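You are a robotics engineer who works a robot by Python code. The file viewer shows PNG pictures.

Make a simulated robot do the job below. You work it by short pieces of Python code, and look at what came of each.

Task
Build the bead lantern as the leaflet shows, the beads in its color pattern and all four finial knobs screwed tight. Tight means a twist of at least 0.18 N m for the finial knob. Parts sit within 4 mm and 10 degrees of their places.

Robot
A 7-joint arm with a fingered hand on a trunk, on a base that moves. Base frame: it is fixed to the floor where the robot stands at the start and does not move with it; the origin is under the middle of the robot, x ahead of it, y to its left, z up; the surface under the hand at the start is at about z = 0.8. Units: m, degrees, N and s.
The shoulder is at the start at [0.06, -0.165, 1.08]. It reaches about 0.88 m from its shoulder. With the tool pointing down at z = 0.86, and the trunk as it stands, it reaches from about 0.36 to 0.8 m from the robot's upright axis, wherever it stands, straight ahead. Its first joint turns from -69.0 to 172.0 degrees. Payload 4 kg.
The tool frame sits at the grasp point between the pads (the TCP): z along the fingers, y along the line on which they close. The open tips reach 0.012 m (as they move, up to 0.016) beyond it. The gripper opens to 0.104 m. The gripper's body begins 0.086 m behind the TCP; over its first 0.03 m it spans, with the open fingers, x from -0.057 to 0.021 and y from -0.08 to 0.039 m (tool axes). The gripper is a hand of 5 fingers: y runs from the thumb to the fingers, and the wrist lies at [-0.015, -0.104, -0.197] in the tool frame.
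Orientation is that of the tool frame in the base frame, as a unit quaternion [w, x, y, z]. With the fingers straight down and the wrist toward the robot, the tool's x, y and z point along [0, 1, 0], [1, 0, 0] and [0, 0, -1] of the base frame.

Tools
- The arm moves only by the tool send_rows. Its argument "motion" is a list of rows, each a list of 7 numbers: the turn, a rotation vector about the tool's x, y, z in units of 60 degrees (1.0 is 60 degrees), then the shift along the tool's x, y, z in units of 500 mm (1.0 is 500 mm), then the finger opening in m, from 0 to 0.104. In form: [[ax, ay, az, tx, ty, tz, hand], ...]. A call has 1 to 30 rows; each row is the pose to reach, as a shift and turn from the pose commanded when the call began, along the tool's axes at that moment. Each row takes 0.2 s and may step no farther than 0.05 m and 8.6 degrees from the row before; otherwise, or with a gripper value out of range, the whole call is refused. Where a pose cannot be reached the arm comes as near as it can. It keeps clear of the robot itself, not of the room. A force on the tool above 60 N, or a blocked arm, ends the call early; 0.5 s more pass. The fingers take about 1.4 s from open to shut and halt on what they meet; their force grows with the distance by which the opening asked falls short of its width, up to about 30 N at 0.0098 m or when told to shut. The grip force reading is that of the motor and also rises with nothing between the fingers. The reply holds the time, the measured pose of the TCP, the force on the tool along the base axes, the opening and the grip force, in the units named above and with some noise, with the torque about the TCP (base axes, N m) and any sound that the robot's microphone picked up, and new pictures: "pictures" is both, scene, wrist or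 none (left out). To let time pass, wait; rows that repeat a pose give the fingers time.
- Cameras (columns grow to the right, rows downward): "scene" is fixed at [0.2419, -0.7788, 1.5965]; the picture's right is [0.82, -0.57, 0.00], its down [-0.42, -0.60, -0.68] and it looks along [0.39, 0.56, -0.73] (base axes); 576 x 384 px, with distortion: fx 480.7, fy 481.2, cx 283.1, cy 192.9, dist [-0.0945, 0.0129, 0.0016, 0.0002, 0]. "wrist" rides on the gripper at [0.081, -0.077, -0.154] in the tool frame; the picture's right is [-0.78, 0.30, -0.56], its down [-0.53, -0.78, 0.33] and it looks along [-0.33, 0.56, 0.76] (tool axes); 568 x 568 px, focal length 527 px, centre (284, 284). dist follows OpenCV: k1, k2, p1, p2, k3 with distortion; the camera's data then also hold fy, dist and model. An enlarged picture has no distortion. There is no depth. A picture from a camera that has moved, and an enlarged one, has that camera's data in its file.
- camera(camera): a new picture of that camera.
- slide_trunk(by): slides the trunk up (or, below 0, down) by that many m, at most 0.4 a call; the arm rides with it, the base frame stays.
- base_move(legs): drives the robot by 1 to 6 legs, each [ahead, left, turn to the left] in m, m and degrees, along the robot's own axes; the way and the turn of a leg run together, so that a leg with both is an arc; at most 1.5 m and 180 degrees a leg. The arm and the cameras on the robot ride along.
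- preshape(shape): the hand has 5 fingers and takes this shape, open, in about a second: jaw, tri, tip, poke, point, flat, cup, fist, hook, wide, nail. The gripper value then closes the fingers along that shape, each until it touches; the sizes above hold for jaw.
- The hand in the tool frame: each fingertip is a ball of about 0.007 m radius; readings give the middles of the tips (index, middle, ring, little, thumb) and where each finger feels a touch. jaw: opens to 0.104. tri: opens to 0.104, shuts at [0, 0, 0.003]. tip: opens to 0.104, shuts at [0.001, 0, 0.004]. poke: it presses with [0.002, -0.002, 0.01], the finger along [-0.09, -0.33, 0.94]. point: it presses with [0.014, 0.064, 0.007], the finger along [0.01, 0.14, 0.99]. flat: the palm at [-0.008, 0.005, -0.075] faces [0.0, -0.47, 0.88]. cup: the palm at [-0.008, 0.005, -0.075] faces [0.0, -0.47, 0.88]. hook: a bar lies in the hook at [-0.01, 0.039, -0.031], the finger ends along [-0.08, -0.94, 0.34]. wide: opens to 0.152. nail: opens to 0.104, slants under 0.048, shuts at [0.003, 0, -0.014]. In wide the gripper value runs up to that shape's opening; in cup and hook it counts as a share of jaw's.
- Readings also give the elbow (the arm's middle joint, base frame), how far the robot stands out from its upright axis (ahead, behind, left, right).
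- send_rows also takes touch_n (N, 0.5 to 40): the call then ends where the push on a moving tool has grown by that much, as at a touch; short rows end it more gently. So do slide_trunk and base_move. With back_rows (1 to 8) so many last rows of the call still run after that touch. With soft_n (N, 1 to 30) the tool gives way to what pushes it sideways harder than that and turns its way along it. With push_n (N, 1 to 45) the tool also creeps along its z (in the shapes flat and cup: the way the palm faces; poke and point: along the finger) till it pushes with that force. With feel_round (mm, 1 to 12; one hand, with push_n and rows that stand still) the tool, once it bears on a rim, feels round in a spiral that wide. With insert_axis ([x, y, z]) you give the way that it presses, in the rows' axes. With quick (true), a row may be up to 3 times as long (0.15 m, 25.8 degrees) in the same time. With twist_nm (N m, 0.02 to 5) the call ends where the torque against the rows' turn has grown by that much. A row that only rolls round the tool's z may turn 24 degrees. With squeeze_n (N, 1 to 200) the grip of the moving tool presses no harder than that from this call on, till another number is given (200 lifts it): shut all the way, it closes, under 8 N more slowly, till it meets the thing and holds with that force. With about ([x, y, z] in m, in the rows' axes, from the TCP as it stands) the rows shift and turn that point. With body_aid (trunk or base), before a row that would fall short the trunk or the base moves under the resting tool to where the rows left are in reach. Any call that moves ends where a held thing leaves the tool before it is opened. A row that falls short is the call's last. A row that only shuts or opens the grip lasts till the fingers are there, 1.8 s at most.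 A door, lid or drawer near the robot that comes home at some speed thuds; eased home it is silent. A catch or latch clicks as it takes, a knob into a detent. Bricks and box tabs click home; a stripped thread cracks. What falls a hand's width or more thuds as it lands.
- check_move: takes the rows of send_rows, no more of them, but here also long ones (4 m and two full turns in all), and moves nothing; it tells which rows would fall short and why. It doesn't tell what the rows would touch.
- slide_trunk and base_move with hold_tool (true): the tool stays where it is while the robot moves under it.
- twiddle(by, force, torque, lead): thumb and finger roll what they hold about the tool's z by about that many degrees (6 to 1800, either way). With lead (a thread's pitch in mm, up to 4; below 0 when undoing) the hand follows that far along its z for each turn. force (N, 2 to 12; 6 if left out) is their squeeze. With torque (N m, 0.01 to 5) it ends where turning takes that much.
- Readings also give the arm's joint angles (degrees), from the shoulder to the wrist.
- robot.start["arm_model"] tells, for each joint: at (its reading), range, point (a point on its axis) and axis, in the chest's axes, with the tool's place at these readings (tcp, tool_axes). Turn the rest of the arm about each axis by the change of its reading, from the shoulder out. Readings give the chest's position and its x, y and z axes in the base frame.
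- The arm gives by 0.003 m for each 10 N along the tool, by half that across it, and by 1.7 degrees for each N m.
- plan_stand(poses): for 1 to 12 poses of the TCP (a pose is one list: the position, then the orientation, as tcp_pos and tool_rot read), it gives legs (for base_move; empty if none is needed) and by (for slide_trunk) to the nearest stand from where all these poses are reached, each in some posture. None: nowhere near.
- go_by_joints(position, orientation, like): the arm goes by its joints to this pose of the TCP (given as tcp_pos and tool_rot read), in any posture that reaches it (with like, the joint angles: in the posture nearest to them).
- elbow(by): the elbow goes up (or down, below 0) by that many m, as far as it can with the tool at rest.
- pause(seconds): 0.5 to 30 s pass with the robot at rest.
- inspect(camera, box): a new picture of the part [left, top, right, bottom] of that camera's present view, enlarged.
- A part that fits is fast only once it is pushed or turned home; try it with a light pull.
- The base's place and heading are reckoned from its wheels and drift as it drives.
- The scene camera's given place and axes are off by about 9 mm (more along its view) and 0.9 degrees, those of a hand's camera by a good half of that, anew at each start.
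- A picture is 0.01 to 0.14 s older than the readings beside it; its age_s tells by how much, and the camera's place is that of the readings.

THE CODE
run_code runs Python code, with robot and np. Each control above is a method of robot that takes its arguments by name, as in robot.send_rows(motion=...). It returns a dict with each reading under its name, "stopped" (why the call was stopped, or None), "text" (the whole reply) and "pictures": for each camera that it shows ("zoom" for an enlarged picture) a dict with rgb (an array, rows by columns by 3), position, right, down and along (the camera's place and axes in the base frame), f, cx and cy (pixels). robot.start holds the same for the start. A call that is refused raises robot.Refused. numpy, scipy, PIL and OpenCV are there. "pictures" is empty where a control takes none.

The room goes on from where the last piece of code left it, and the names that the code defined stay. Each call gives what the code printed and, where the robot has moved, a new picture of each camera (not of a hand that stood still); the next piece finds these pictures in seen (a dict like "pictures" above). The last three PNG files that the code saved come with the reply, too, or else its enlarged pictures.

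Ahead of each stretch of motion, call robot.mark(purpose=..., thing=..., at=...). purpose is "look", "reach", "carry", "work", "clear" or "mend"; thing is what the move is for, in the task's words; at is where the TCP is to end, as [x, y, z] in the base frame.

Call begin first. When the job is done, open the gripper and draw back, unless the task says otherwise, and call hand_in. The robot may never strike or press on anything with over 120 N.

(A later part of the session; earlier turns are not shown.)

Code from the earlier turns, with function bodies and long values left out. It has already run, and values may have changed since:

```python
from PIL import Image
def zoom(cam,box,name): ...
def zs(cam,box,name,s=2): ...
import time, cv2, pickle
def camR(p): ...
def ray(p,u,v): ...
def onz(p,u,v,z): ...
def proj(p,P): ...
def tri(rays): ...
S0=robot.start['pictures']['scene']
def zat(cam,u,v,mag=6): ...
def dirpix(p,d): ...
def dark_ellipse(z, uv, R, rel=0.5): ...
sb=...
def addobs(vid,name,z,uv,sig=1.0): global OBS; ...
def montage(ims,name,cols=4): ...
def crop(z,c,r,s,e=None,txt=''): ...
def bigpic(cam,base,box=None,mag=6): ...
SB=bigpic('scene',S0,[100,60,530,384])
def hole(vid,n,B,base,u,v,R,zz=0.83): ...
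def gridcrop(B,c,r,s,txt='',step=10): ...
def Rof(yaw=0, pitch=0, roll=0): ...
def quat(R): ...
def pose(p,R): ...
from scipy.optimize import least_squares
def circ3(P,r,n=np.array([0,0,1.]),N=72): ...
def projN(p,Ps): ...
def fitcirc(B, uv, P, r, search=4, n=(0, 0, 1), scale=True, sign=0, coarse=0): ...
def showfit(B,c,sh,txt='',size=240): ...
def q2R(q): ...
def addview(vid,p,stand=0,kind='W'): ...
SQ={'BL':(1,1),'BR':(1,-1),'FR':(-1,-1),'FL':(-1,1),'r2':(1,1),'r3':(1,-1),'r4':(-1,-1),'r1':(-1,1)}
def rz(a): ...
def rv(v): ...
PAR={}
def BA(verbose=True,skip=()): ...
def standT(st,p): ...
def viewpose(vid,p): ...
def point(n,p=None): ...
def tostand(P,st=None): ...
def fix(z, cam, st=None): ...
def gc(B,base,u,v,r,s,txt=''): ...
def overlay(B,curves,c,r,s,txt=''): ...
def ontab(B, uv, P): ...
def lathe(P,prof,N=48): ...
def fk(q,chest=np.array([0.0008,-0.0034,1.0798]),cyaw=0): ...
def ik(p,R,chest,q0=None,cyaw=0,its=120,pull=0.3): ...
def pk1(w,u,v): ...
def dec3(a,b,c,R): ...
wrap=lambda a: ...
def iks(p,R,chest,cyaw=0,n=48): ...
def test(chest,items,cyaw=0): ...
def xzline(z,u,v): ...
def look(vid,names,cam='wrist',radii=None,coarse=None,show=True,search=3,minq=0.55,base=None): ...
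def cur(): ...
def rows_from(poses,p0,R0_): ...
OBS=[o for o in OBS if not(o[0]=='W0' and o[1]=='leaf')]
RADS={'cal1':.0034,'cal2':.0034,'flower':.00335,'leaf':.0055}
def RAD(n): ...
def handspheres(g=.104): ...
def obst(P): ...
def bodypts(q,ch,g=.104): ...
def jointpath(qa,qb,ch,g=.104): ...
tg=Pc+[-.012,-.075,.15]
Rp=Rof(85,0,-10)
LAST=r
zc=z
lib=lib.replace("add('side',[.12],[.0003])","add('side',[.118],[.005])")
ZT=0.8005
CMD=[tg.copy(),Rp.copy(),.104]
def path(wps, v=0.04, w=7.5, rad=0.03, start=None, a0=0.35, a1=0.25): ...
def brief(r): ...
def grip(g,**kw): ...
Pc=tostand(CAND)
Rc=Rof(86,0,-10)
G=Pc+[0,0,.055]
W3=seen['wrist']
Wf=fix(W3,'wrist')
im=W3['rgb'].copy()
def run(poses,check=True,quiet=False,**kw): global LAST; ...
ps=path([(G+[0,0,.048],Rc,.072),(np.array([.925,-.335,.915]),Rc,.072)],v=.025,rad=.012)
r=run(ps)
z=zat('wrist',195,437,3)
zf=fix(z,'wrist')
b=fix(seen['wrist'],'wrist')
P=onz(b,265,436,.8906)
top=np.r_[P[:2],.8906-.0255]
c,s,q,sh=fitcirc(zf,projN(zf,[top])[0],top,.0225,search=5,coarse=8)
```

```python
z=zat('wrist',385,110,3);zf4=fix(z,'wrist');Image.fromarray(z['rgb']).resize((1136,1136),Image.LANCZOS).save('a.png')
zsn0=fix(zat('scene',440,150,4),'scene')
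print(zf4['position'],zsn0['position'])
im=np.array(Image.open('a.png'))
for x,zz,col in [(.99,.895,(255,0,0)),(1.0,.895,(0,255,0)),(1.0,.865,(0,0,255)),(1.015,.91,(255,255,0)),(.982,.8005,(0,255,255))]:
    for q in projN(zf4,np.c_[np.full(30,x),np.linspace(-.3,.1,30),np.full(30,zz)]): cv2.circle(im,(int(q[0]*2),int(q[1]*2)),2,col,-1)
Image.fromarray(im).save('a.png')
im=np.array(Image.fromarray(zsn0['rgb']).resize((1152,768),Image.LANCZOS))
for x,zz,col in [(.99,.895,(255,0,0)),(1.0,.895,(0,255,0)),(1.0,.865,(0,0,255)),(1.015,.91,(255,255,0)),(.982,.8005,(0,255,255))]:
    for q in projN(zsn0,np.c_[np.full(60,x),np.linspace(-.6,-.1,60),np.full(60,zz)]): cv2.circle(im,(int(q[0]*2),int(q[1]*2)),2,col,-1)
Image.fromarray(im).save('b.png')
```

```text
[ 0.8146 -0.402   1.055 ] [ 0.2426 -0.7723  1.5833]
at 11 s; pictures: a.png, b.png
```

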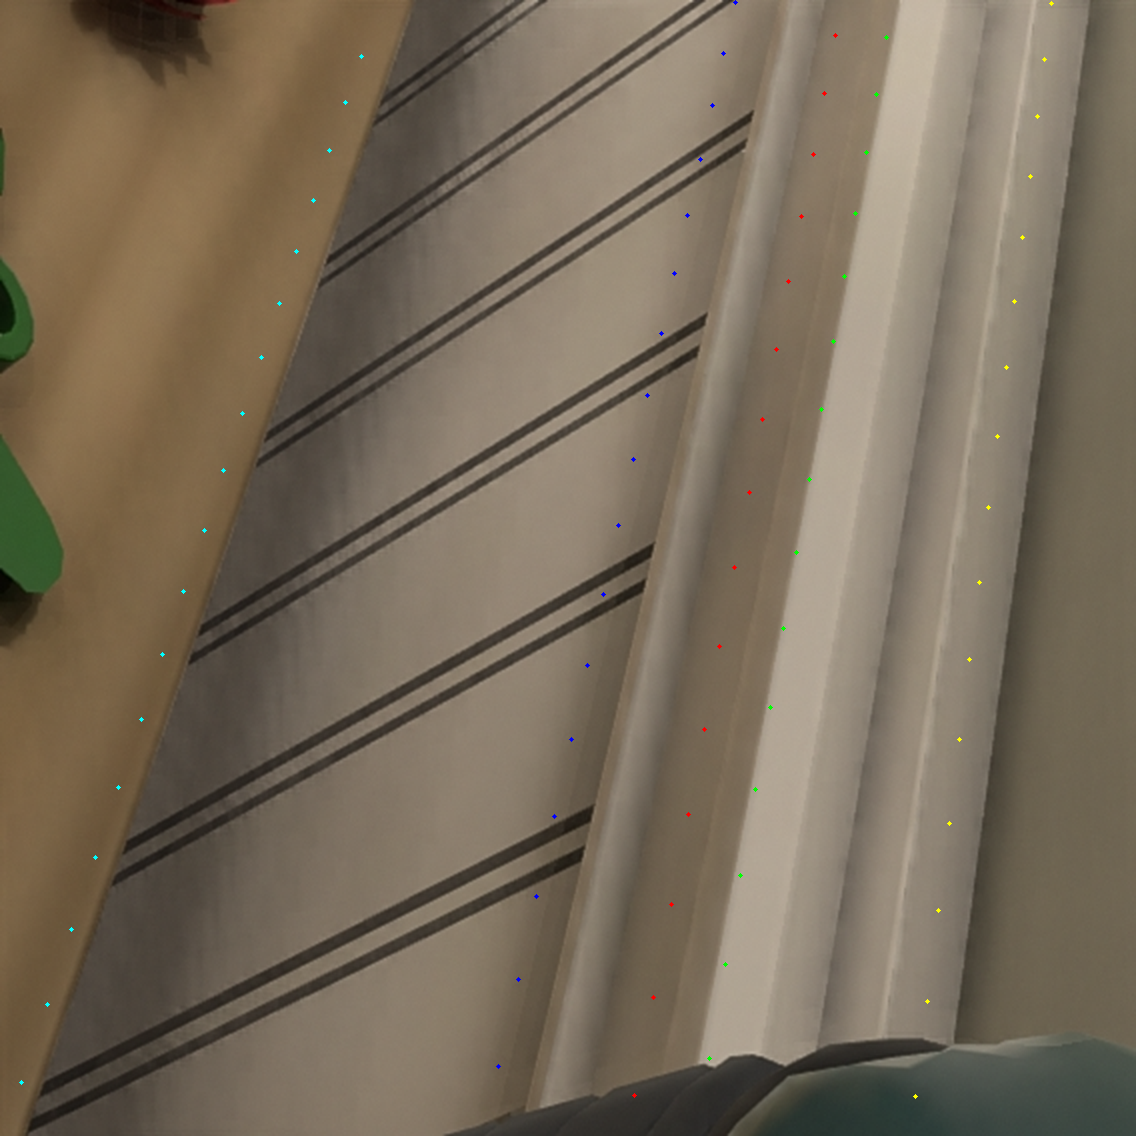

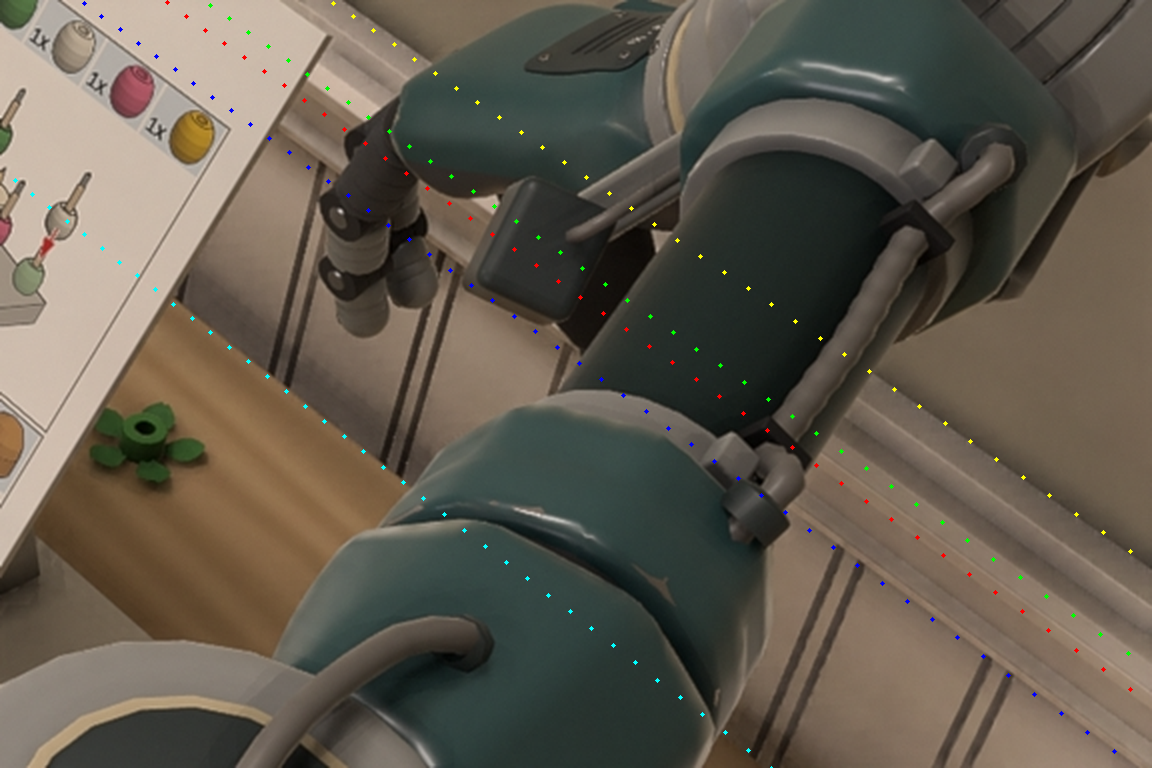

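```python
Pc=np.array([.9455,-.342,ZT]);Rc=Rof(90,0,-13);G=Pc+[0,0,.052]
robot.mark(purpose='reach',thing='candle',at=G.tolist())
ps=path([(G+[0,0,.04],Rc,.072),(G,Rc,.072)],v=.015,rad=.02,a0=1,a1=1)
r=run(ps,touch_n=4);print(r['fingertips'])
```

```text
t 14.6 tcp [0.947, -0.3421, 0.852] F [0.6, -0.5, 0.2] M [0.0, 0.0, 0.01] w 0.0746 gf 0.0 q [83.8, 36.0, -81.9, 50.7, 117.8, -71.3, -86.0] stopped: None
    joints allow a turn about the tool's z of: [50.0, -30.0]
[[0.0094, 0.0426, 0.0038], [-0.0091, 0.0429, 0.0043], [-0.0245, -0.0069, -0.0549], [-0.0354, -0.0074, -0.0619], [0.0022, -0.0444, 0.0042]]
at 15 s; pictures: scene, wrist
```

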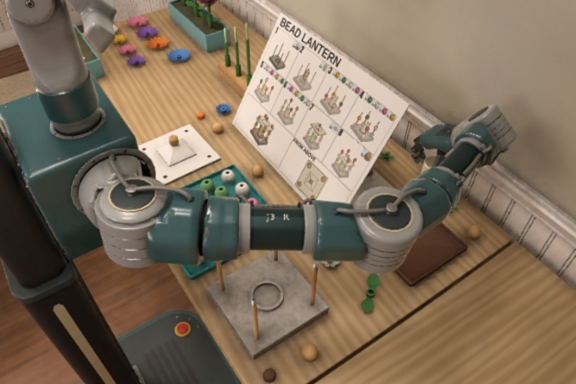

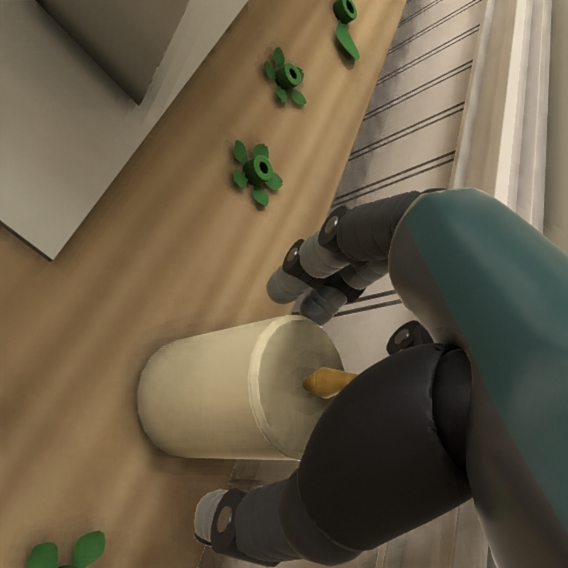

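```python
IMS=[];look('W5',['cal1'])
r=grip(0.0,squeeze_n=12);print(r['fingertips'])
```

```text
cal1 off mm [-0.99  1.73] s 0.981 q 1.00 True
t 16.9 tcp [0.947, -0.3421, 0.8519] F [-0.8, 0.1, 1.0] M [0.02, 0.03, -0.01] w 0.0378 gf 11.8 q [83.8, 36.0, -81.9, 50.7, 117.8, -71.3, -86.1] stopped: None
    mean force: [0.02, 0.04, 0.0]
    touch: [[0.008, 0.0171, 0.0046], [-0.0072, 0.0163, 0.004], -, -, [0.0012, -0.0303, 0.0032]]
    joints allow a turn about the tool's z of: [50.0, -30.0]
[[0.009, 0.0212, 0.004], [-0.0089, 0.021, 0.0038], [-0.0249, -0.0074, -0.0607], [-0.0367, -0.0068, -0.067], [0.0002, -0.0356, 0.0034]]
at 17 s; pictures: scene, wrist, 154_zoom.png
```

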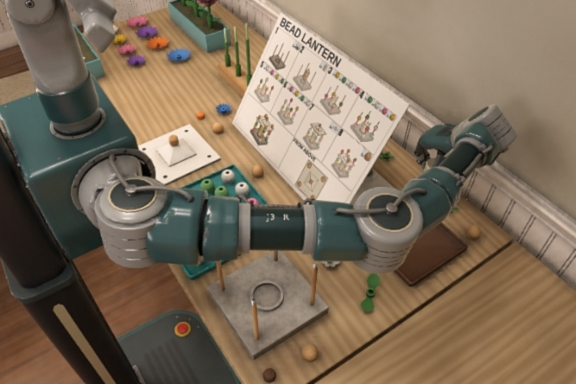

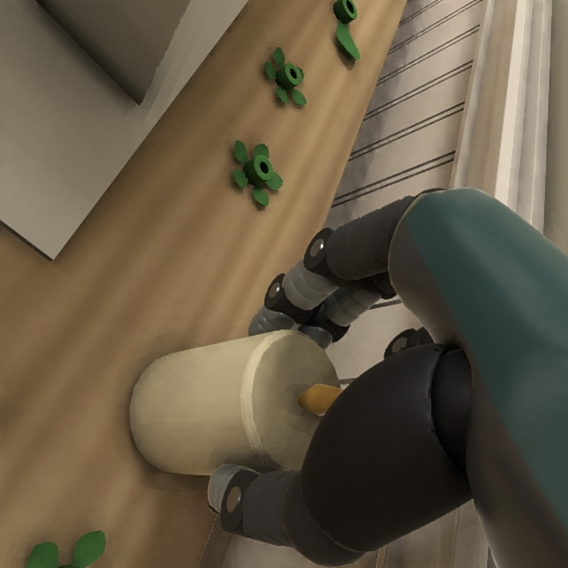

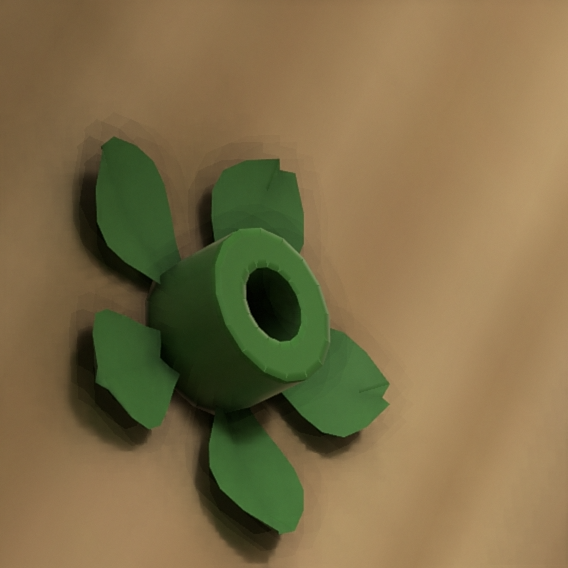

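```python
BA(False)
def clear(ps,ch=None,skip=('table',)):
    out={}
    for p,R,g in ps:
        hs,hr=handspheres(max(g,.04))
        for k,d in obst(p+hs@R.T).items():
            if k not in skip: out[k]=min(out.get(k,9),round(float((d-hr).min()),3))
    return out
Rr=Rof(5,0,-13)
ps=path([(G+[-.004,-.004,.04],Rc,0),(np.array([.90,-.44,.99]),Rof(65,0,-13),0),(np.array([.785,-.485,1.035]),Rr,0)],v=.04,rad=[.03,.08])
print(len(ps),clear(ps,skip=('candle','table')),np.round([p[0] for p in ps],3))
robot.mark(purpose='carry',thing='candle',at=[.476,-.385,.876])
r=run(ps);print(r['fingertips'],r['elbow'])
```

```text
15 {'leaflet': 0.07, 'wall': 0.026, 'posts': 0.23} [[ 0.944 -0.343  0.866]
 [ 0.94  -0.351  0.892]
 [ 0.929 -0.375  0.922]
 [ 0.917 -0.401  0.95 ]
 [ 0.898 -0.425  0.975]
 [ 0.882 -0.439  0.989]
 [ 0.872 -0.446  0.996]
 [ 0.861 -0.453  1.003]
 [ 0.848 -0.46   1.009]
 [ 0.835 -0.465  1.015]
 [ 0.821 -0.471  1.021]
 [ 0.806 -0.477  1.027]
 [ 0.796 -0.481  1.031]
 [ 0.789 -0.484  1.034]
 [ 0.785 -0.485  1.035]]
t 20.3 tcp [0.7859, -0.4853, 1.0344] F [0.7, -0.4, -0.8] M [-0.01, -0.02, -0.02] w 0.0372 gf 12.0 q [110.5, 71.8, -87.9, 108.7, 73.8, -82.2, 26.6] stopped: None
    touch: [[0.0079, 0.0166, 0.0036], [-0.0064, 0.0161, 0.0039], -, -, [0.0015, -0.0306, 0.0031]]
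    joints allow a turn about the tool's z of: [150.0, -140.0]
[[0.009, 0.0212, 0.004], [-0.0089, 0.021, 0.0038], [-0.0251, -0.0048, -0.0651], [-0.0364, -0.0066, -0.0706], [0.0002, -0.0356, 0.0034]] [0.4288, -0.6352, 1.1279]
at 20 s; pictures: scene, wrist
```

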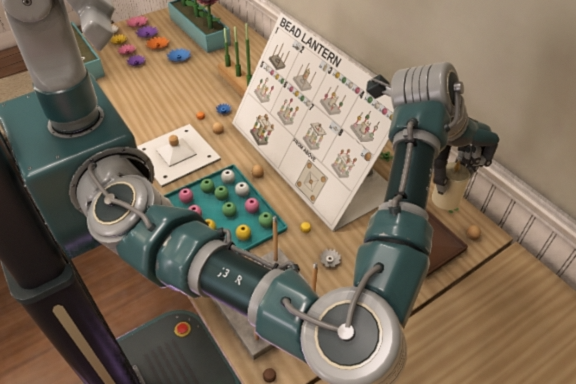

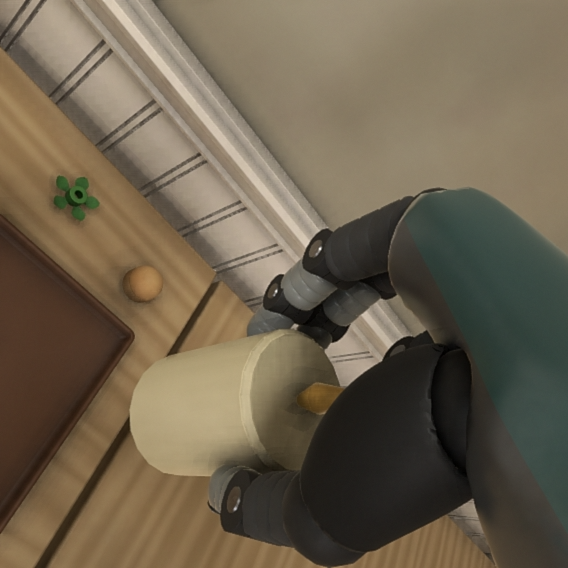

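```python
IMS=[];look('W6',['cal2']);BA()
robot.mark(purpose='carry',thing='candle',at=[.476,-.385,.876])
r=robot.base_move(legs=[[-0.305,0.10,0]]);LAST=r;print(r['text']);STAND=2
```

```text
cal2 off mm [-0.79 -1.76] s 0.980 q 0.99 True
status 2 18
S [ 0.0007  0.0052  0.0159 -0.0048 -0.0044 -0.0062] +- [0.0025 0.0023 0.0033 0.0015 0.0024 0.0024]
W [ 0.0012 -0.0014  0.0022  0.0026  0.0009 -0.0027] +- [0.002  0.001  0.0015 0.0024 0.0022 0.0029]
base [ 0.4769 -0.3858  0.0003  0.9484  0.8207] +- [0.001  0.001  0.0032 0.0028 0.0032]
side [0.1162] +- [0.0005]
zb [0.8281] +- [0.003]
roof [0.5155 0.0739 0.0281 0.8048] +- [0.001  0.002  0.0036 0.0036]
st1 [ 0.001   0.0065 -0.0083] +- [0.0016 0.0028 0.0048]
cost 10.33343927957839 49 []
view noise {}
clock: 22.9
tcp_pos: [0.4772, -0.3805, 1.0341]
tool_rot: [0.085, 0.671, 0.732, -0.078]
ft_force: [-0.4, -0.1, -0.9]
moment: [-0.03, -0.02, 0.01]
grip_width: 0.0363
gripper_force: 12.1
shape: tri
fingertips: [[0.009, 0.0212, 0.004], [-0.0086, 0.0199, 0.0043], [-0.0251, -0.0048, -0.0651], [-0.0364, -0.0066, -0.0706], [0.0002, -0.0356, 0.0034]]
touch: [[0.0067, 0.016, 0.0038], [-0.006, 0.0161, 0.0036], -, -, [0.0014, -0.03, 0.0025]]
joint angles: [110.5, 71.7, -87.8, 108.6, 73.9, -82.2, 26.6]
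elbow: [0.1187, -0.5289, 1.1266]
trunk travel left (down, up): [-0.578, 0.332]
robot x, y, heading: [-0.0565, -0.0451, -0.2]
stands out: [0.592, 0.24, 0.24, 0.553]
chest position: [-0.0528, -0.0495, 1.0825]
chest axes: [[1.0, -0.0077, -0.0018], [0.0077, 1.0, 0.0035], [0.0018, -0.0036, 1.0]]
at 23 s; pictures: scene, wrist, 161_zoom.png
```

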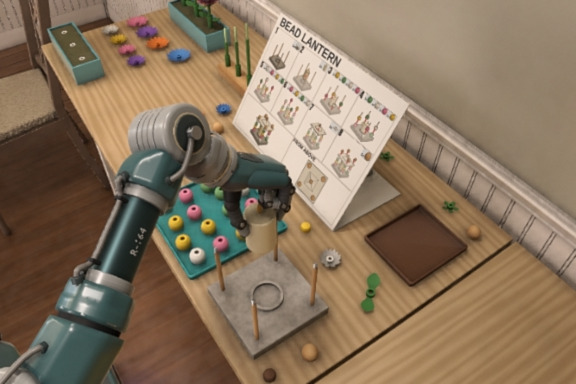

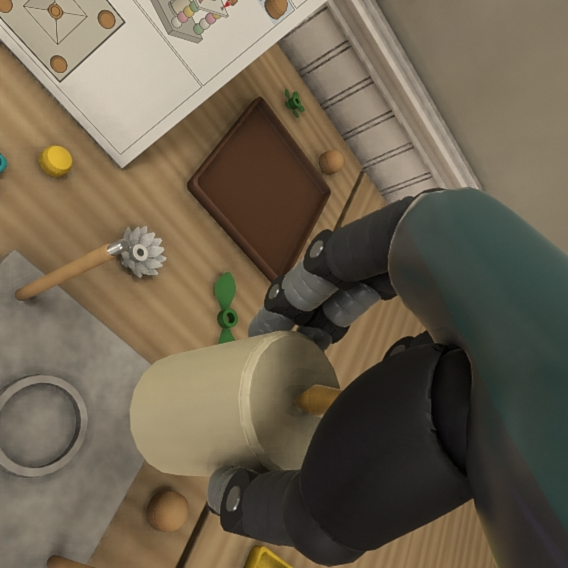

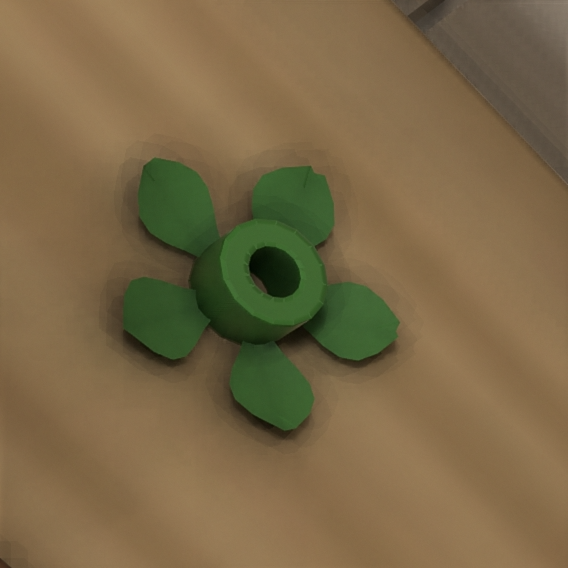

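```python
CMD[0],CMD[1]=cur()
lib=lib.replace("    if n in sb: return np.r_[p[n],p['zb']]\n","    if n in sb: return np.r_[p[n],p['zb']]\n    if n=='ring': return np.r_[p['base'][:2],p['base'][4]+p['hr']]\n").replace("add('zb',[.83],[1]);","add('zb',[.83],[1]);add('hr',[.0068],[.002]);").replace("elif n not in sb and n[:2] not in SQ","elif n not in sb and n!='ring' and n[:2] not in SQ").replace("[.0003]*3+[.001]*3","[.0004]*3+[.0015]*3");exec(lib)
PAR['hr']=np.array([.0068]);RADS['ring']=.0252
SF=fix(SB,'scene',0);C=point('ring');c,s,q,sh=fitcirc(SF,projN(SF,[C])[0],C,.0252,search=5);print(s,q);addobs('S','ring',SF,c)
def RAD(n): return .0045 if n in sb else .00197 if n in('BL','BR','FL','FR') else .0049 if n in SQ else RADS[n]
IMS=[];look('W7',['BL','flower','leaf','cal2'],coarse=.004)
z=zat('wrist',40,425,4);zf=fix(z,'wrist');C=tostand(point('ring'));c,s,q,sh=fitcirc(zf,projN(zf,[C])[0],C,.0252,search=8,coarse=12);print(s,q);addobs('W7','ring',z,c,2);IMS.append(showfit(z,c,sh,'ring'))
montage(IMS,'a.png',5);BA()
zc=zat('wrist',238,405,2.5);Image.fromarray(zc['rgb']).resize((1136,1136),Image.LANCZOS).save('b.png')
zs('scene',[215,190,311,254],'c.png')
```

```text
Traceback (most recent call last):
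  File "code39", line 5, in <module>
    SF=fix(SB,'scene',0);C=point('ring');c,s,q,sh=fitcirc(SF,projN(SF,[C])[0],C,.0252,search=5);print(s,q);addobs('S','ring',SF,c)
KeyError: 'S'
at 23 s; pictures: none, as the robot has not moved
```

```python
lib=lib.replace("PAR={}\n","");BA(False)
SF=fix(SB,'scene',0);C=point('ring');c,s,q,sh=fitcirc(SF,projN(SF,[C])[0],C,.0252,search=5);print(s,q);addobs('S','ring',SF,c)
def RAD(n): return .0045 if n in sb else .00197 if n in('BL','BR','FL','FR') else .0049 if n in SQ else RADS[n]
IMS=[];look('W7',['BL','flower','leaf','cal2'],coarse=.004)
z=zat('wrist',40,425,4);zf=fix(z,'wrist');C=tostand(point('ring'));c,s,q,sh=fitcirc(zf,projN(zf,[C])[0],C,.0252,search=8,coarse=12);print(s,q);addobs('W7','ring',z,c,2);IMS.append(showfit(z,c,sh,'ring'))
montage(IMS,'a.png',5);BA()
zc=zat('wrist',238,405,2.5);Image.fromarray(zc['rgb']).resize((1136,1136),Image.LANCZOS).save('b.png')
zsc=zs('scene',[215,190,311,254],'c.png')
```

```text
0.9980850917943076 0.9027777777777778
BL off mm [-1.67  3.26] s 1.021 q 0.68 True
flower off mm [-1.18  3.77] s 0.999 q 1.00 True
leaf off mm [-1.23  4.49] s 0.932 q 0.81 True
cal2 off mm [ 0.15 -3.43] s 0.888 q 0.42 False
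1.0051978032655915 0.25
status 2 20
S [ 0.0048  0.0087  0.0103 -0.0047 -0.0075 -0.007 ] +- [0.0027 0.0024 0.0037 0.0013 0.0026 0.0026]
W [-0.0001 -0.0026  0.0012 -0.0017  0.0024 -0.0065] +- [0.002  0.001  0.0018 0.0025 0.002  0.0028]
base [ 0.477  -0.3882  0.0022  0.944   0.815 ] +- [0.0011 0.0012 0.0035 0.003  0.0033]
side [0.1174] +- [0.0006]
zb [0.8232] +- [0.0032]
roof [0.5147 0.0769 0.0302 0.7988] +- [0.0012 0.0022 0.0039 0.0037]
st1 [ 0.0018 -0.0002  0.0014] +- [0.0017 0.003  0.0052]
st2 [ 0.0018 -0.0005  0.0095] +- [0.0009 0.0009 0.0026]
cost 94.40730338557694 54 [('W7', 'ring', [-1.1, 18.8])]
view noise {'vW2': [0.1, -0.0, -2.3, -0.2, 0.1, -0.2], 'vW7': [0.0, -0.0, 7.7, 0.2, 0.9, 0.2]}
at 23 s; pictures: a.png, b.png, c.png
```

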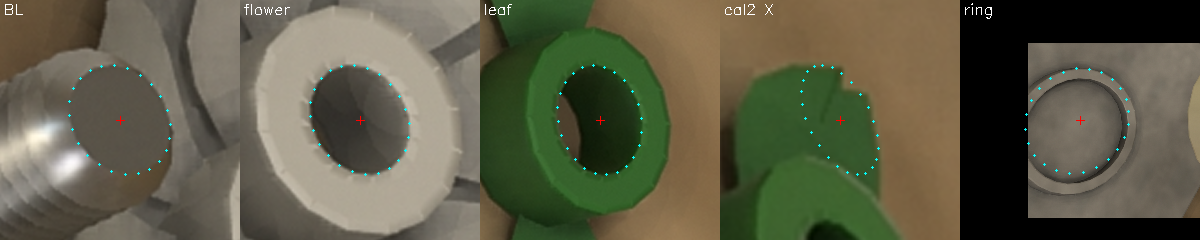

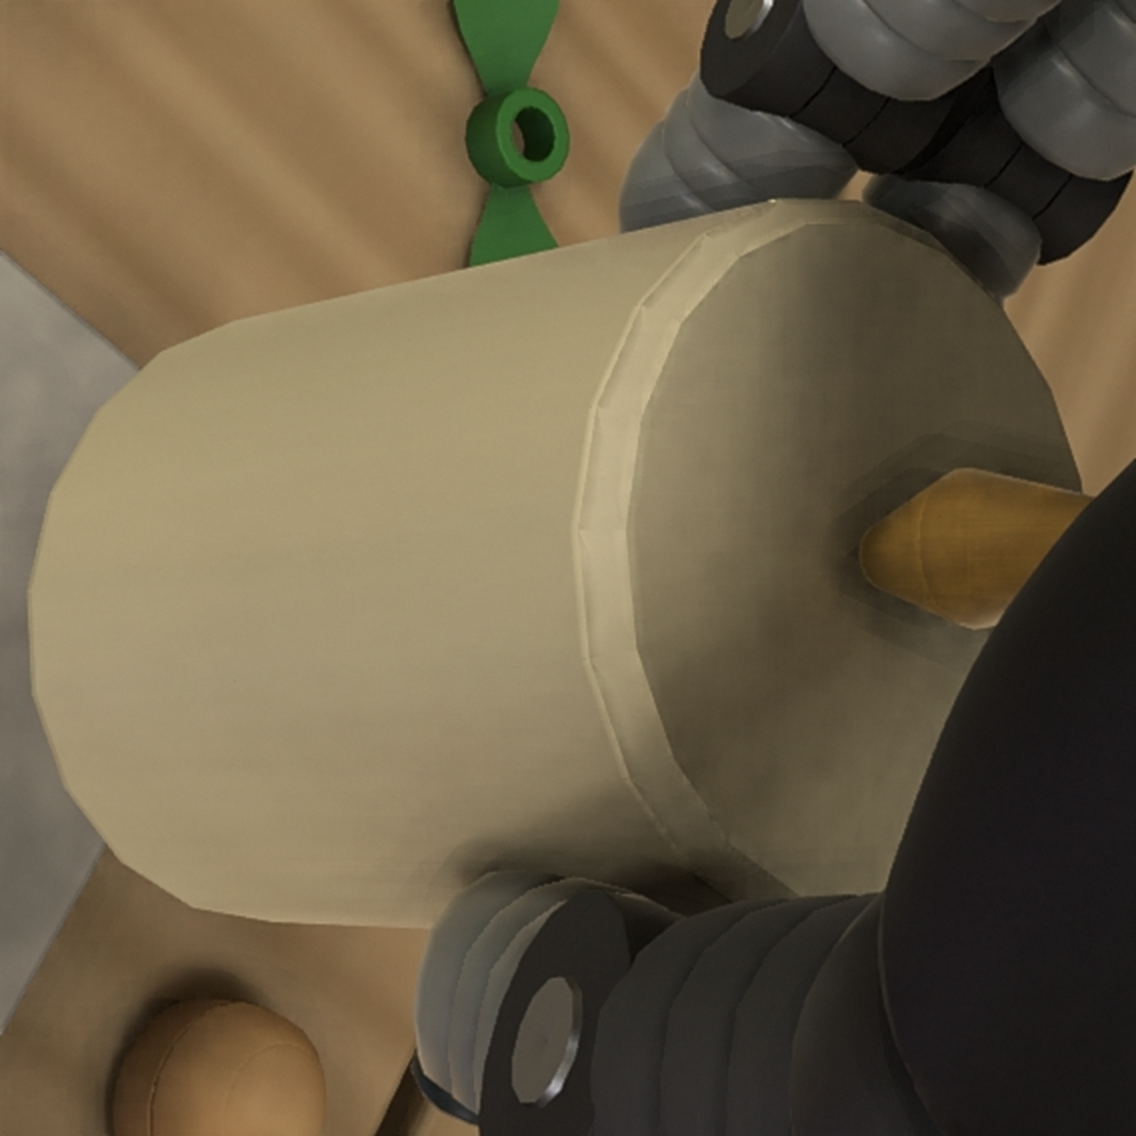

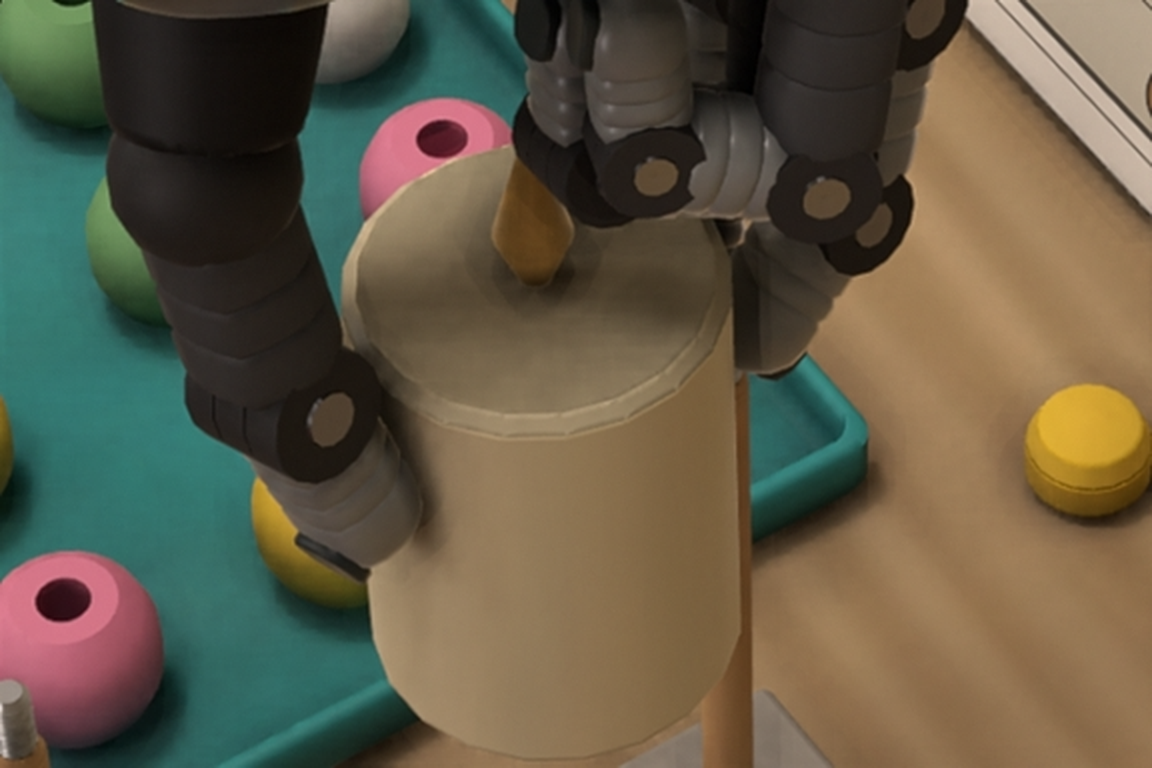

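```python
OBS=[o for o in OBS if not(o[0]=='W7' and o[1]=='ring')];BA(False)
IMS=[];look('W7',['cal2'],coarse=.003)
zf=fix(z,'wrist');C=tostand(point('ring'));c0=projN(zf,[C])[0];c,s,q,sh=fitcirc(zf,c0,C,.0252,search=4,coarse=5);print(c-c0,s,q);IMS.append(showfit(z,c,sh,'ring'))
if q>.6: addobs('W7','ring',z,c,1.5)
BA();montage(IMS,'a.png',5)
zcf=fix(zc,'wrist');zsf=fix(zsc,'scene')
def cyl_res(x,views):
    top=x[:3];ax=np.array([x[3],x[4],1]);ax/=np.linalg.norm(ax);out=[]
    for B,items in views:
        for kind,pts in items:
            if kind=='side':
                for uv in pts:
                    d=ray(B,uv[0]/2,uv[1]/2);n=np.cross(d,ax);n/=np.linalg.norm(n);out.append(abs((top-B['position'])@n)-.0239)
            else:
                r_,h={'top':(x[5],0),'bot':(.0239,-x[6])}[kind];cc=projN(B,circ3(top+ax*h,r_,ax,720));dist=(top-B['position'])@B['along']
                for uv in pts: out.append(np.linalg.norm(cc-np.array(uv)/2,axis=1).min()*dist/B['f'])
    return np.r_[out,(x[5]-.022)*.2,(x[6]-.065)*.2]*1e4
vw=[(zcf,[('side',[(300,307),(500,262),(700,216),(300,922),(400,927)]),('top',[(800,224),(700,296),(643,400),(627,530),(636,655),(675,770),(730,845)]),('bot',[(160,353),(100,412),(52,492),(30,595),(33,690),(65,782),(122,860),(195,908)])]),
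    (zsf,[('side',[(343,310),(371,590),(733,290),(740,600)]),('top',[(357,292),(385,358),(450,400),(545,413),(635,388),(700,332),(722,270)]),('bot',[(380,665),(420,717),(485,750),(560,759),(640,742),(700,700),(738,640)])])]
p,R=cur();res=least_squares(cyl_res,np.r_[p+[-.006,0,.013],0,0,.022,.065],args=(vw,),x_scale=.001)
print(res.x,np.round(res.fun,1));x=res.x;ax=np.array([x[3],x[4],1]);ax/=np.linalg.norm(ax)
bot=x[:3]-ax*x[6];print('bottom',bot,'ring',tostand(point('ring')),'tcp',p,'in tool',R.T@(x[:3]-p),R.T@(bot-p))
```

```text
cal2 off mm [0.18 0.4 ] s 0.958 q 1.00 True
[ 0.3953 -1.1821] 0.9963455117750076 0.7777777777777778
status 2 6
S [ 0.0001  0.006   0.0137 -0.004  -0.0031 -0.0055] +- [0.0024 0.0022 0.0034 0.0011 0.0024 0.0025]
W [ 0.0022 -0.0011  0.0014  0.0029  0.0001 -0.0012] +- [0.0019 0.0009 0.0018 0.0023 0.0017 0.0024]
base [ 0.4768 -0.3864 -0.001   0.9485  0.8207] +- [0.0011 0.0011 0.0034 0.0028 0.0031]
side [0.1164] +- [0.0005]
zb [0.8279] +- [0.003]
roof [0.5161 0.0741 0.0269 0.805 ] +- [0.0012 0.002  0.0037 0.0034]
st1 [ 0.0014  0.0038 -0.004 ] +- [0.0016 0.0028 0.005 ]
st2 [0.0042 0.0005 0.0061] +- [0.0007 0.0009 0.0021]
cost 9.724300887000602 55 []
view noise {}
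[ 0.4707 -0.3801  1.0479  0.007   0.02    0.0221  0.0657] [ 0.3 -0.7 -0.8  1.5  2.5  2.5  2.8  0.8  1.5  2.3  5.1  4.4  1.3  0.7  1.7  0.9  2.4  1.7  2.1  2.6 -2.1 -3.6  1.1  1.3  2.8  1.7  2.6  3.   3.2
  0.7  6.5  0.6  1.1  2.7  2.8  1.1  1.9  2.8  0.2  1.4]
bottom [ 0.4702 -0.3814  0.9822] ring [ 0.4726 -0.3868  0.8276] tcp [ 0.4772 -0.3805  1.0341] in tool [-0.0022 -0.0064 -0.0137] [ 0.0116 -0.007   0.0506]
at 23 s; pictures: a.png
```

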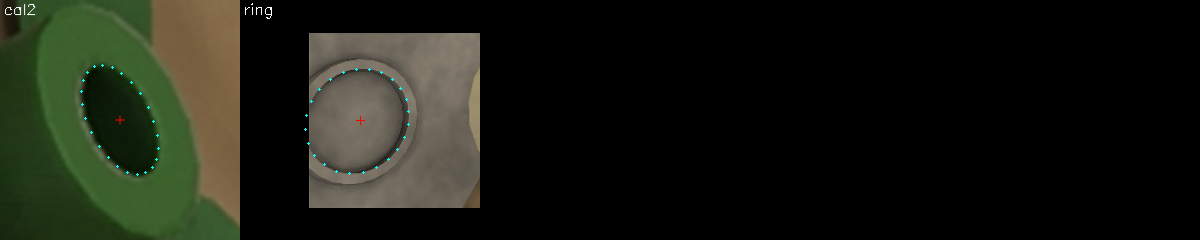

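```python
def upright(ax,k=1):
    v=np.cross(ax,[0,0,1]);return rv(v*k)
bt=R.T@(bot-p);Rr2=upright(ax,.7)@R
ringc=tostand(point('ring'));tgt=np.r_[ringc[:2],.838]-Rr2@bt
ps=path([(tgt+[0,0,.1],Rr2,0),(tgt,Rr2,0)],v=.035)
print(clear(ps+[(tgt-[0,0,.018],Rr2,.07)],skip=('candle','table')),tgt)
robot.mark(purpose='carry',thing='candle',at=(tgt-[0,0,.017]).tolist())
r=run(ps)
IMS=[];look('W8',['BL','BR','FL','flower','leaf','cal2'],coarse=.002);BA()
zc2=zat('wrist',170,410,3);zs2=zat('scene',266,285,6)
p,R=cur();b_=p+R@bt;ringc=tostand(point('ring'));print(b_,ringc)
Image.fromarray(overlay(fix(zc2,'wrist'),[circ3(b_,.0239),circ3(ringc,.0252)],np.array([284,284]),280,2)).save('a.png')
Image.fromarray(overlay(fix(zs2,'scene'),[circ3(b_,.0239),circ3(ringc,.0252)],np.array([288,192]),190,3)).save('b.png')
```

```text
{'leaflet': 0.171, 'wall': 0.472, 'posts': 0.022} [ 0.4793 -0.3866  0.8899]
OFF by [ 0.0022 -0.0011  0.0004]
t 25.4 tcp [0.4815, -0.3877, 0.8903] F [0.0, -0.1, -0.7] M [0.03, -0.03, 0.01] w 0.0363 gf 12.1 q [93.7, 76.5, -93.4, 113.1, 59.8, -64.5, 34.3] stopped: None
    touch: [[0.0084, 0.015, 0.004], [-0.0071, 0.0161, 0.0039], -, -, [0.0013, -0.0301, 0.0029]]
    joints allow a turn about the tool's z of: [140.0, -190.0]
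BL off mm [ 1.2  -0.51] s 1.001 q 0.86 True
BR off mm [-1.04 -1.01] s 0.989 q 0.36 False
FL off mm [ 1.15 -0.42] s 1.001 q 0.74 True
flower off mm [ 0.99 -0.19] s 0.995 q 1.00 True
leaf off mm [-0.31  0.83] s 0.995 q 0.22 False
cal2 off mm [0.66 0.24] s 0.962 q 1.00 True
status 2 18
S [-0.0008  0.005   0.016  -0.0044 -0.0028 -0.0051] +- [0.0023 0.0018 0.0027 0.001  0.0023 0.0025]
W [ 0.0024 -0.0011  0.0016  0.003   0.0002 -0.0007] +- [0.0018 0.0008 0.0018 0.0023 0.0015 0.0024]
base [ 0.4765 -0.3858 -0.0013  0.9497  0.8223] +- [0.001  0.0008 0.0033 0.0026 0.0027]
side [0.116] +- [0.0003]
zb [0.8294] +- [0.0026]
roof [0.5159 0.073  0.0264 0.8066] +- [0.0011 0.0018 0.0036 0.0031]
st1 [ 0.0003  0.0053 -0.0062] +- [0.0013 0.0025 0.0047]
st2 [0.0038 0.001  0.0065] +- [0.0006 0.0008 0.0018]
cost 11.705039566055419 59 []
view noise {}
[ 0.4748 -0.3878  0.8384] [ 0.4727 -0.3867  0.8292]
at 25 s; pictures: scene, wrist, a.png, b.png
```

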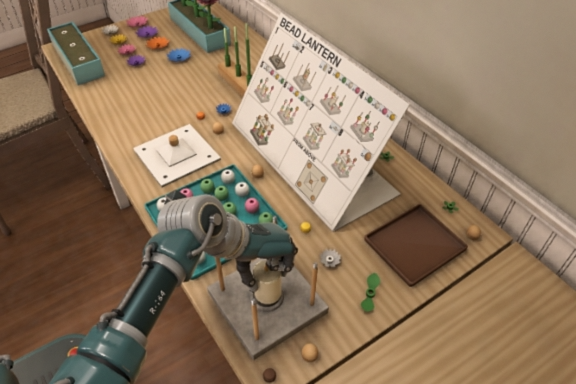

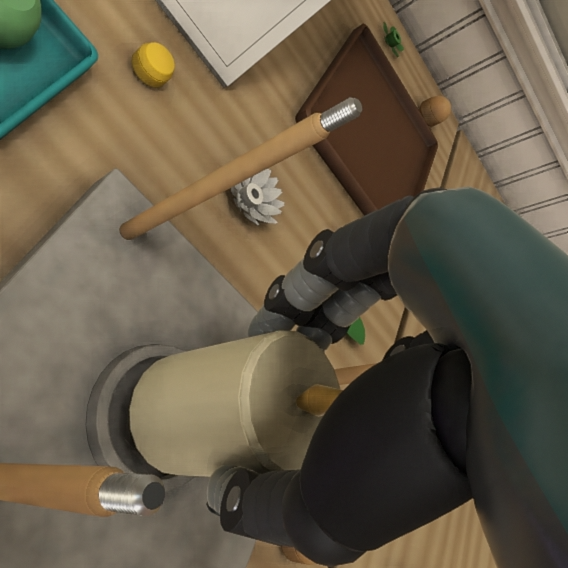

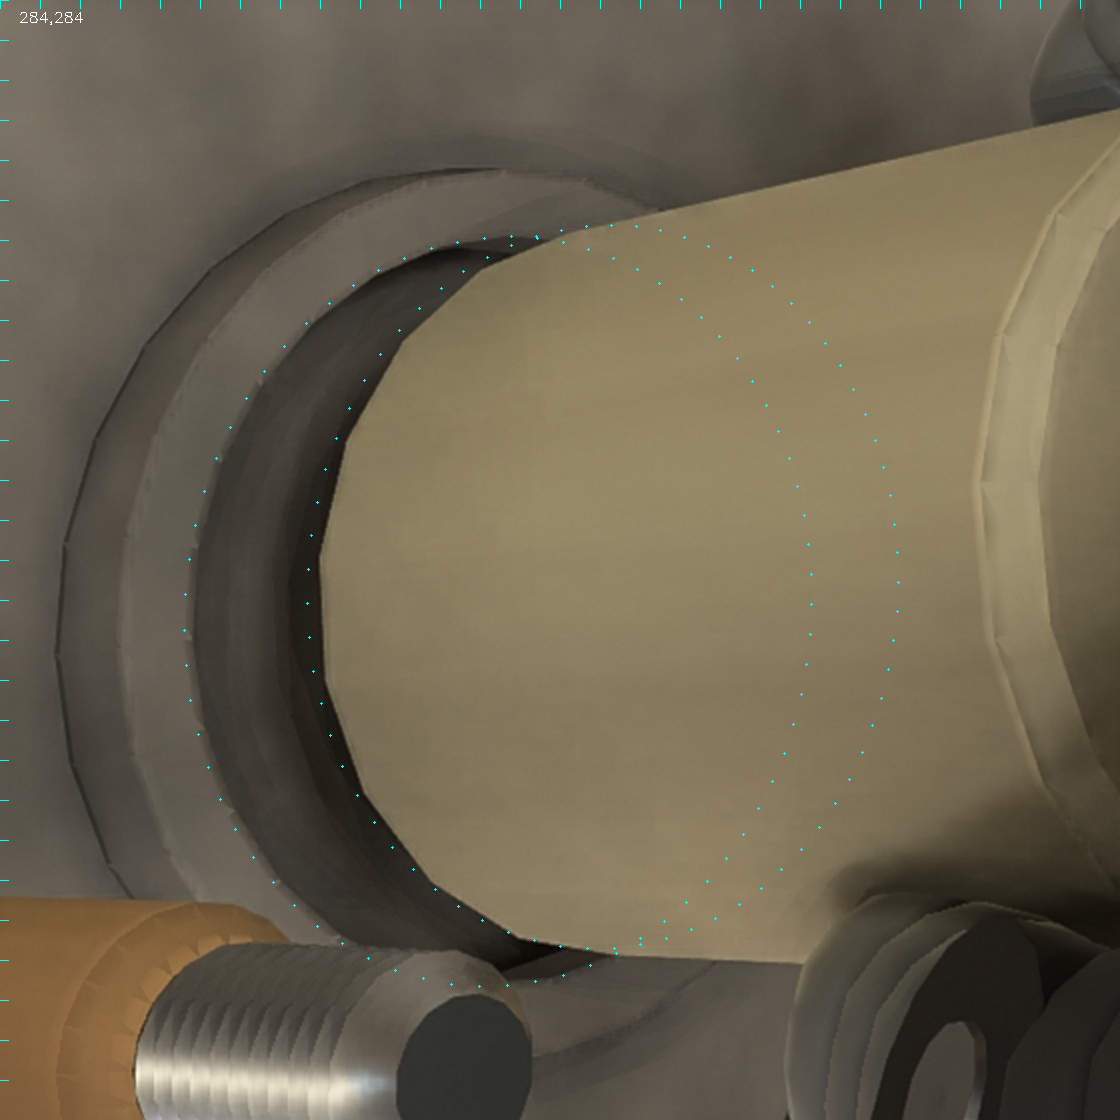

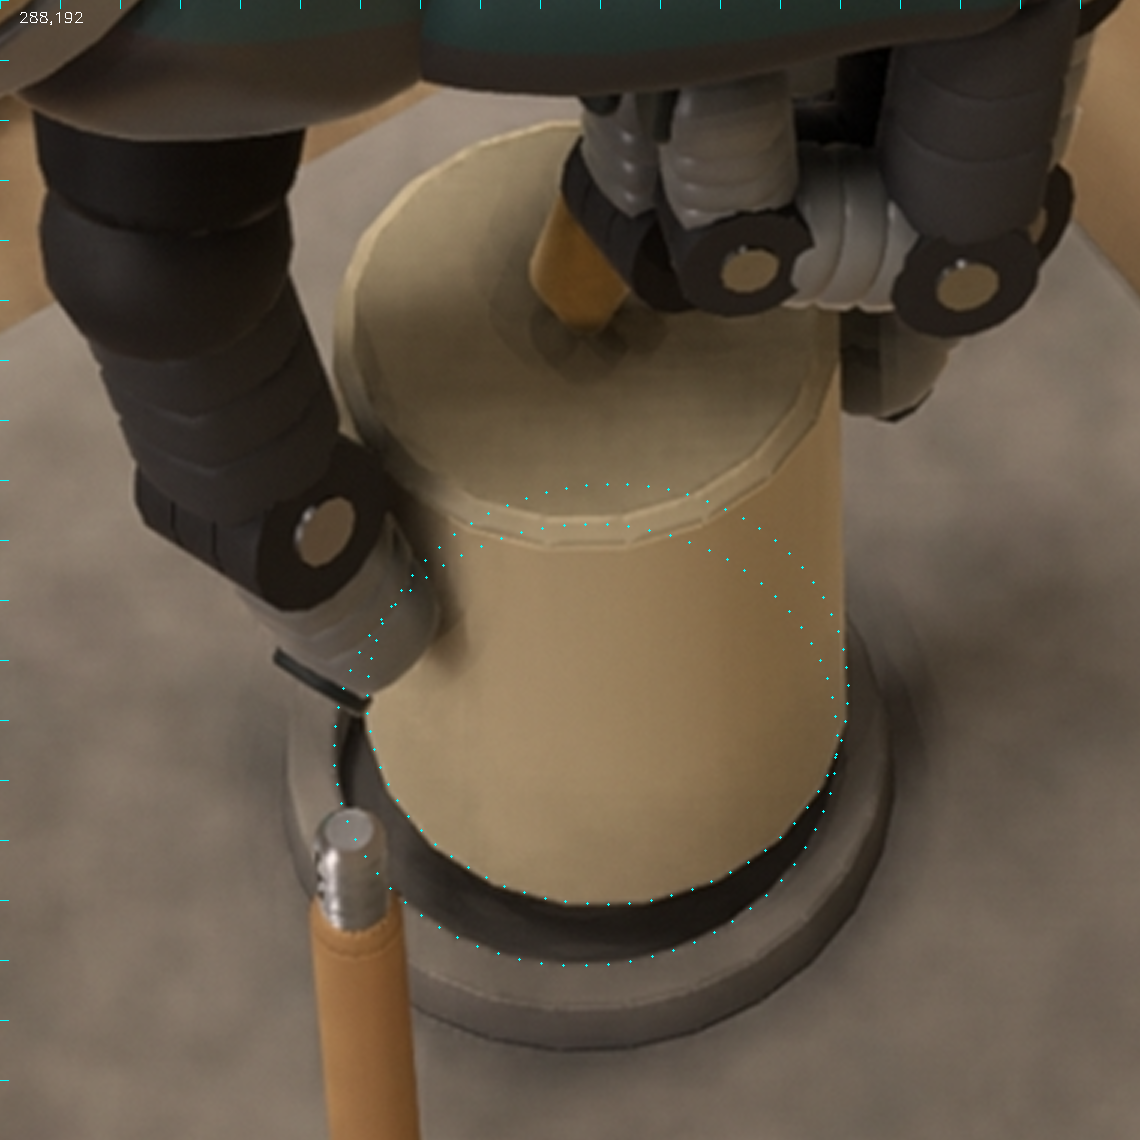

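```python
CMD[0],CMD[1]=cur();p,R=cur()
t1=p+np.r_[ringc[:2]-b_[:2],0]
ps=path([(t1-[0,0,.004],R,0),(t1-[0,0,.021],R,0)],v=.004,rad=.002,a0=1,a1=1)
r=run(ps,touch_n=3);p,R=cur();print(p+R@bt)
```

```text
resynced
t 27.2 tcp [0.4777, -0.3867, 0.8757] F [0.2, 0.6, 0.5] M [-0.01, 0.0, 0.0] w 0.0366 gf 12.1 q [91.5, 76.7, -94.4, 113.7, 57.2, -62.4, 36.3] stopped: stopped in row 6: the force on the tool changed by as much as was asked; the commanded pose now lies on the row's line, as far along as the tool got
    touch: [[0.0072, 0.0156, 0.0043], [-0.0077, 0.0159, 0.004], -, -, [0.0014, -0.0308, 0.003]]
    joints allow a turn about the tool's z of: [140.0, -190.0]
    stopped in row 6: the force on the tool changed by as much as was asked; the commanded pose now lies on the row's line, as far along as the tool got
[ 0.471  -0.3868  0.8238]
at 27 s; pictures: scene, wrist
```

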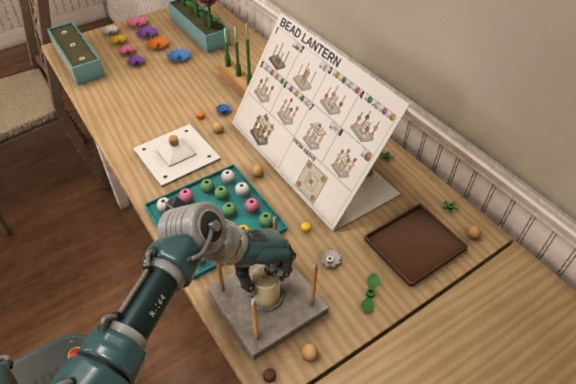

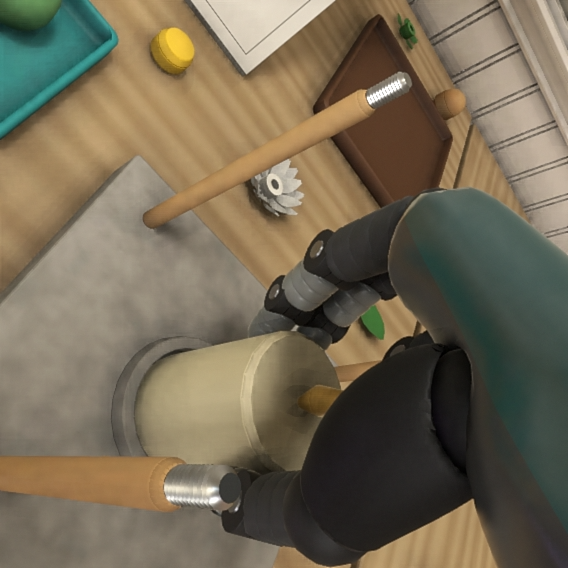

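```python
SF=fix(SB,'scene',0)
cs=[(146,204),(232,164),(287,226),(192,277)]
montage([gc(SB,S0,u,v,40,7.5,'') for u,v in cs],'a.png',2)
for n in sb: print(n,tostand(point(n)))
```

```text
w1 [ 0.4169 -0.0738  0.8294]
p1 [ 0.4679 -0.0768  0.8294]
g1 [ 0.5198 -0.0777  0.8294]
w2 [ 0.5718 -0.0785  0.8294]
y1 [ 0.4156 -0.1338  0.8294]
p2 [ 0.4604 -0.1303  0.8294]
g2 [ 0.5351 -0.1139  0.8294]
w3 [ 0.5775 -0.1301  0.8294]
y2 [ 0.4057 -0.1865  0.8294]
y3 [ 0.4661 -0.1808  0.8294]
g3 [ 0.525  -0.1644  0.8294]
p3 [ 0.5701 -0.1825  0.8294]
w4 [ 0.4132 -0.2319  0.8294]
p4 [ 0.4653 -0.2328  0.8294]
y4 [ 0.5172 -0.2336  0.8294]
g4 [ 0.5728 -0.2319  0.8294]
at 27 s; pictures: a.png
```

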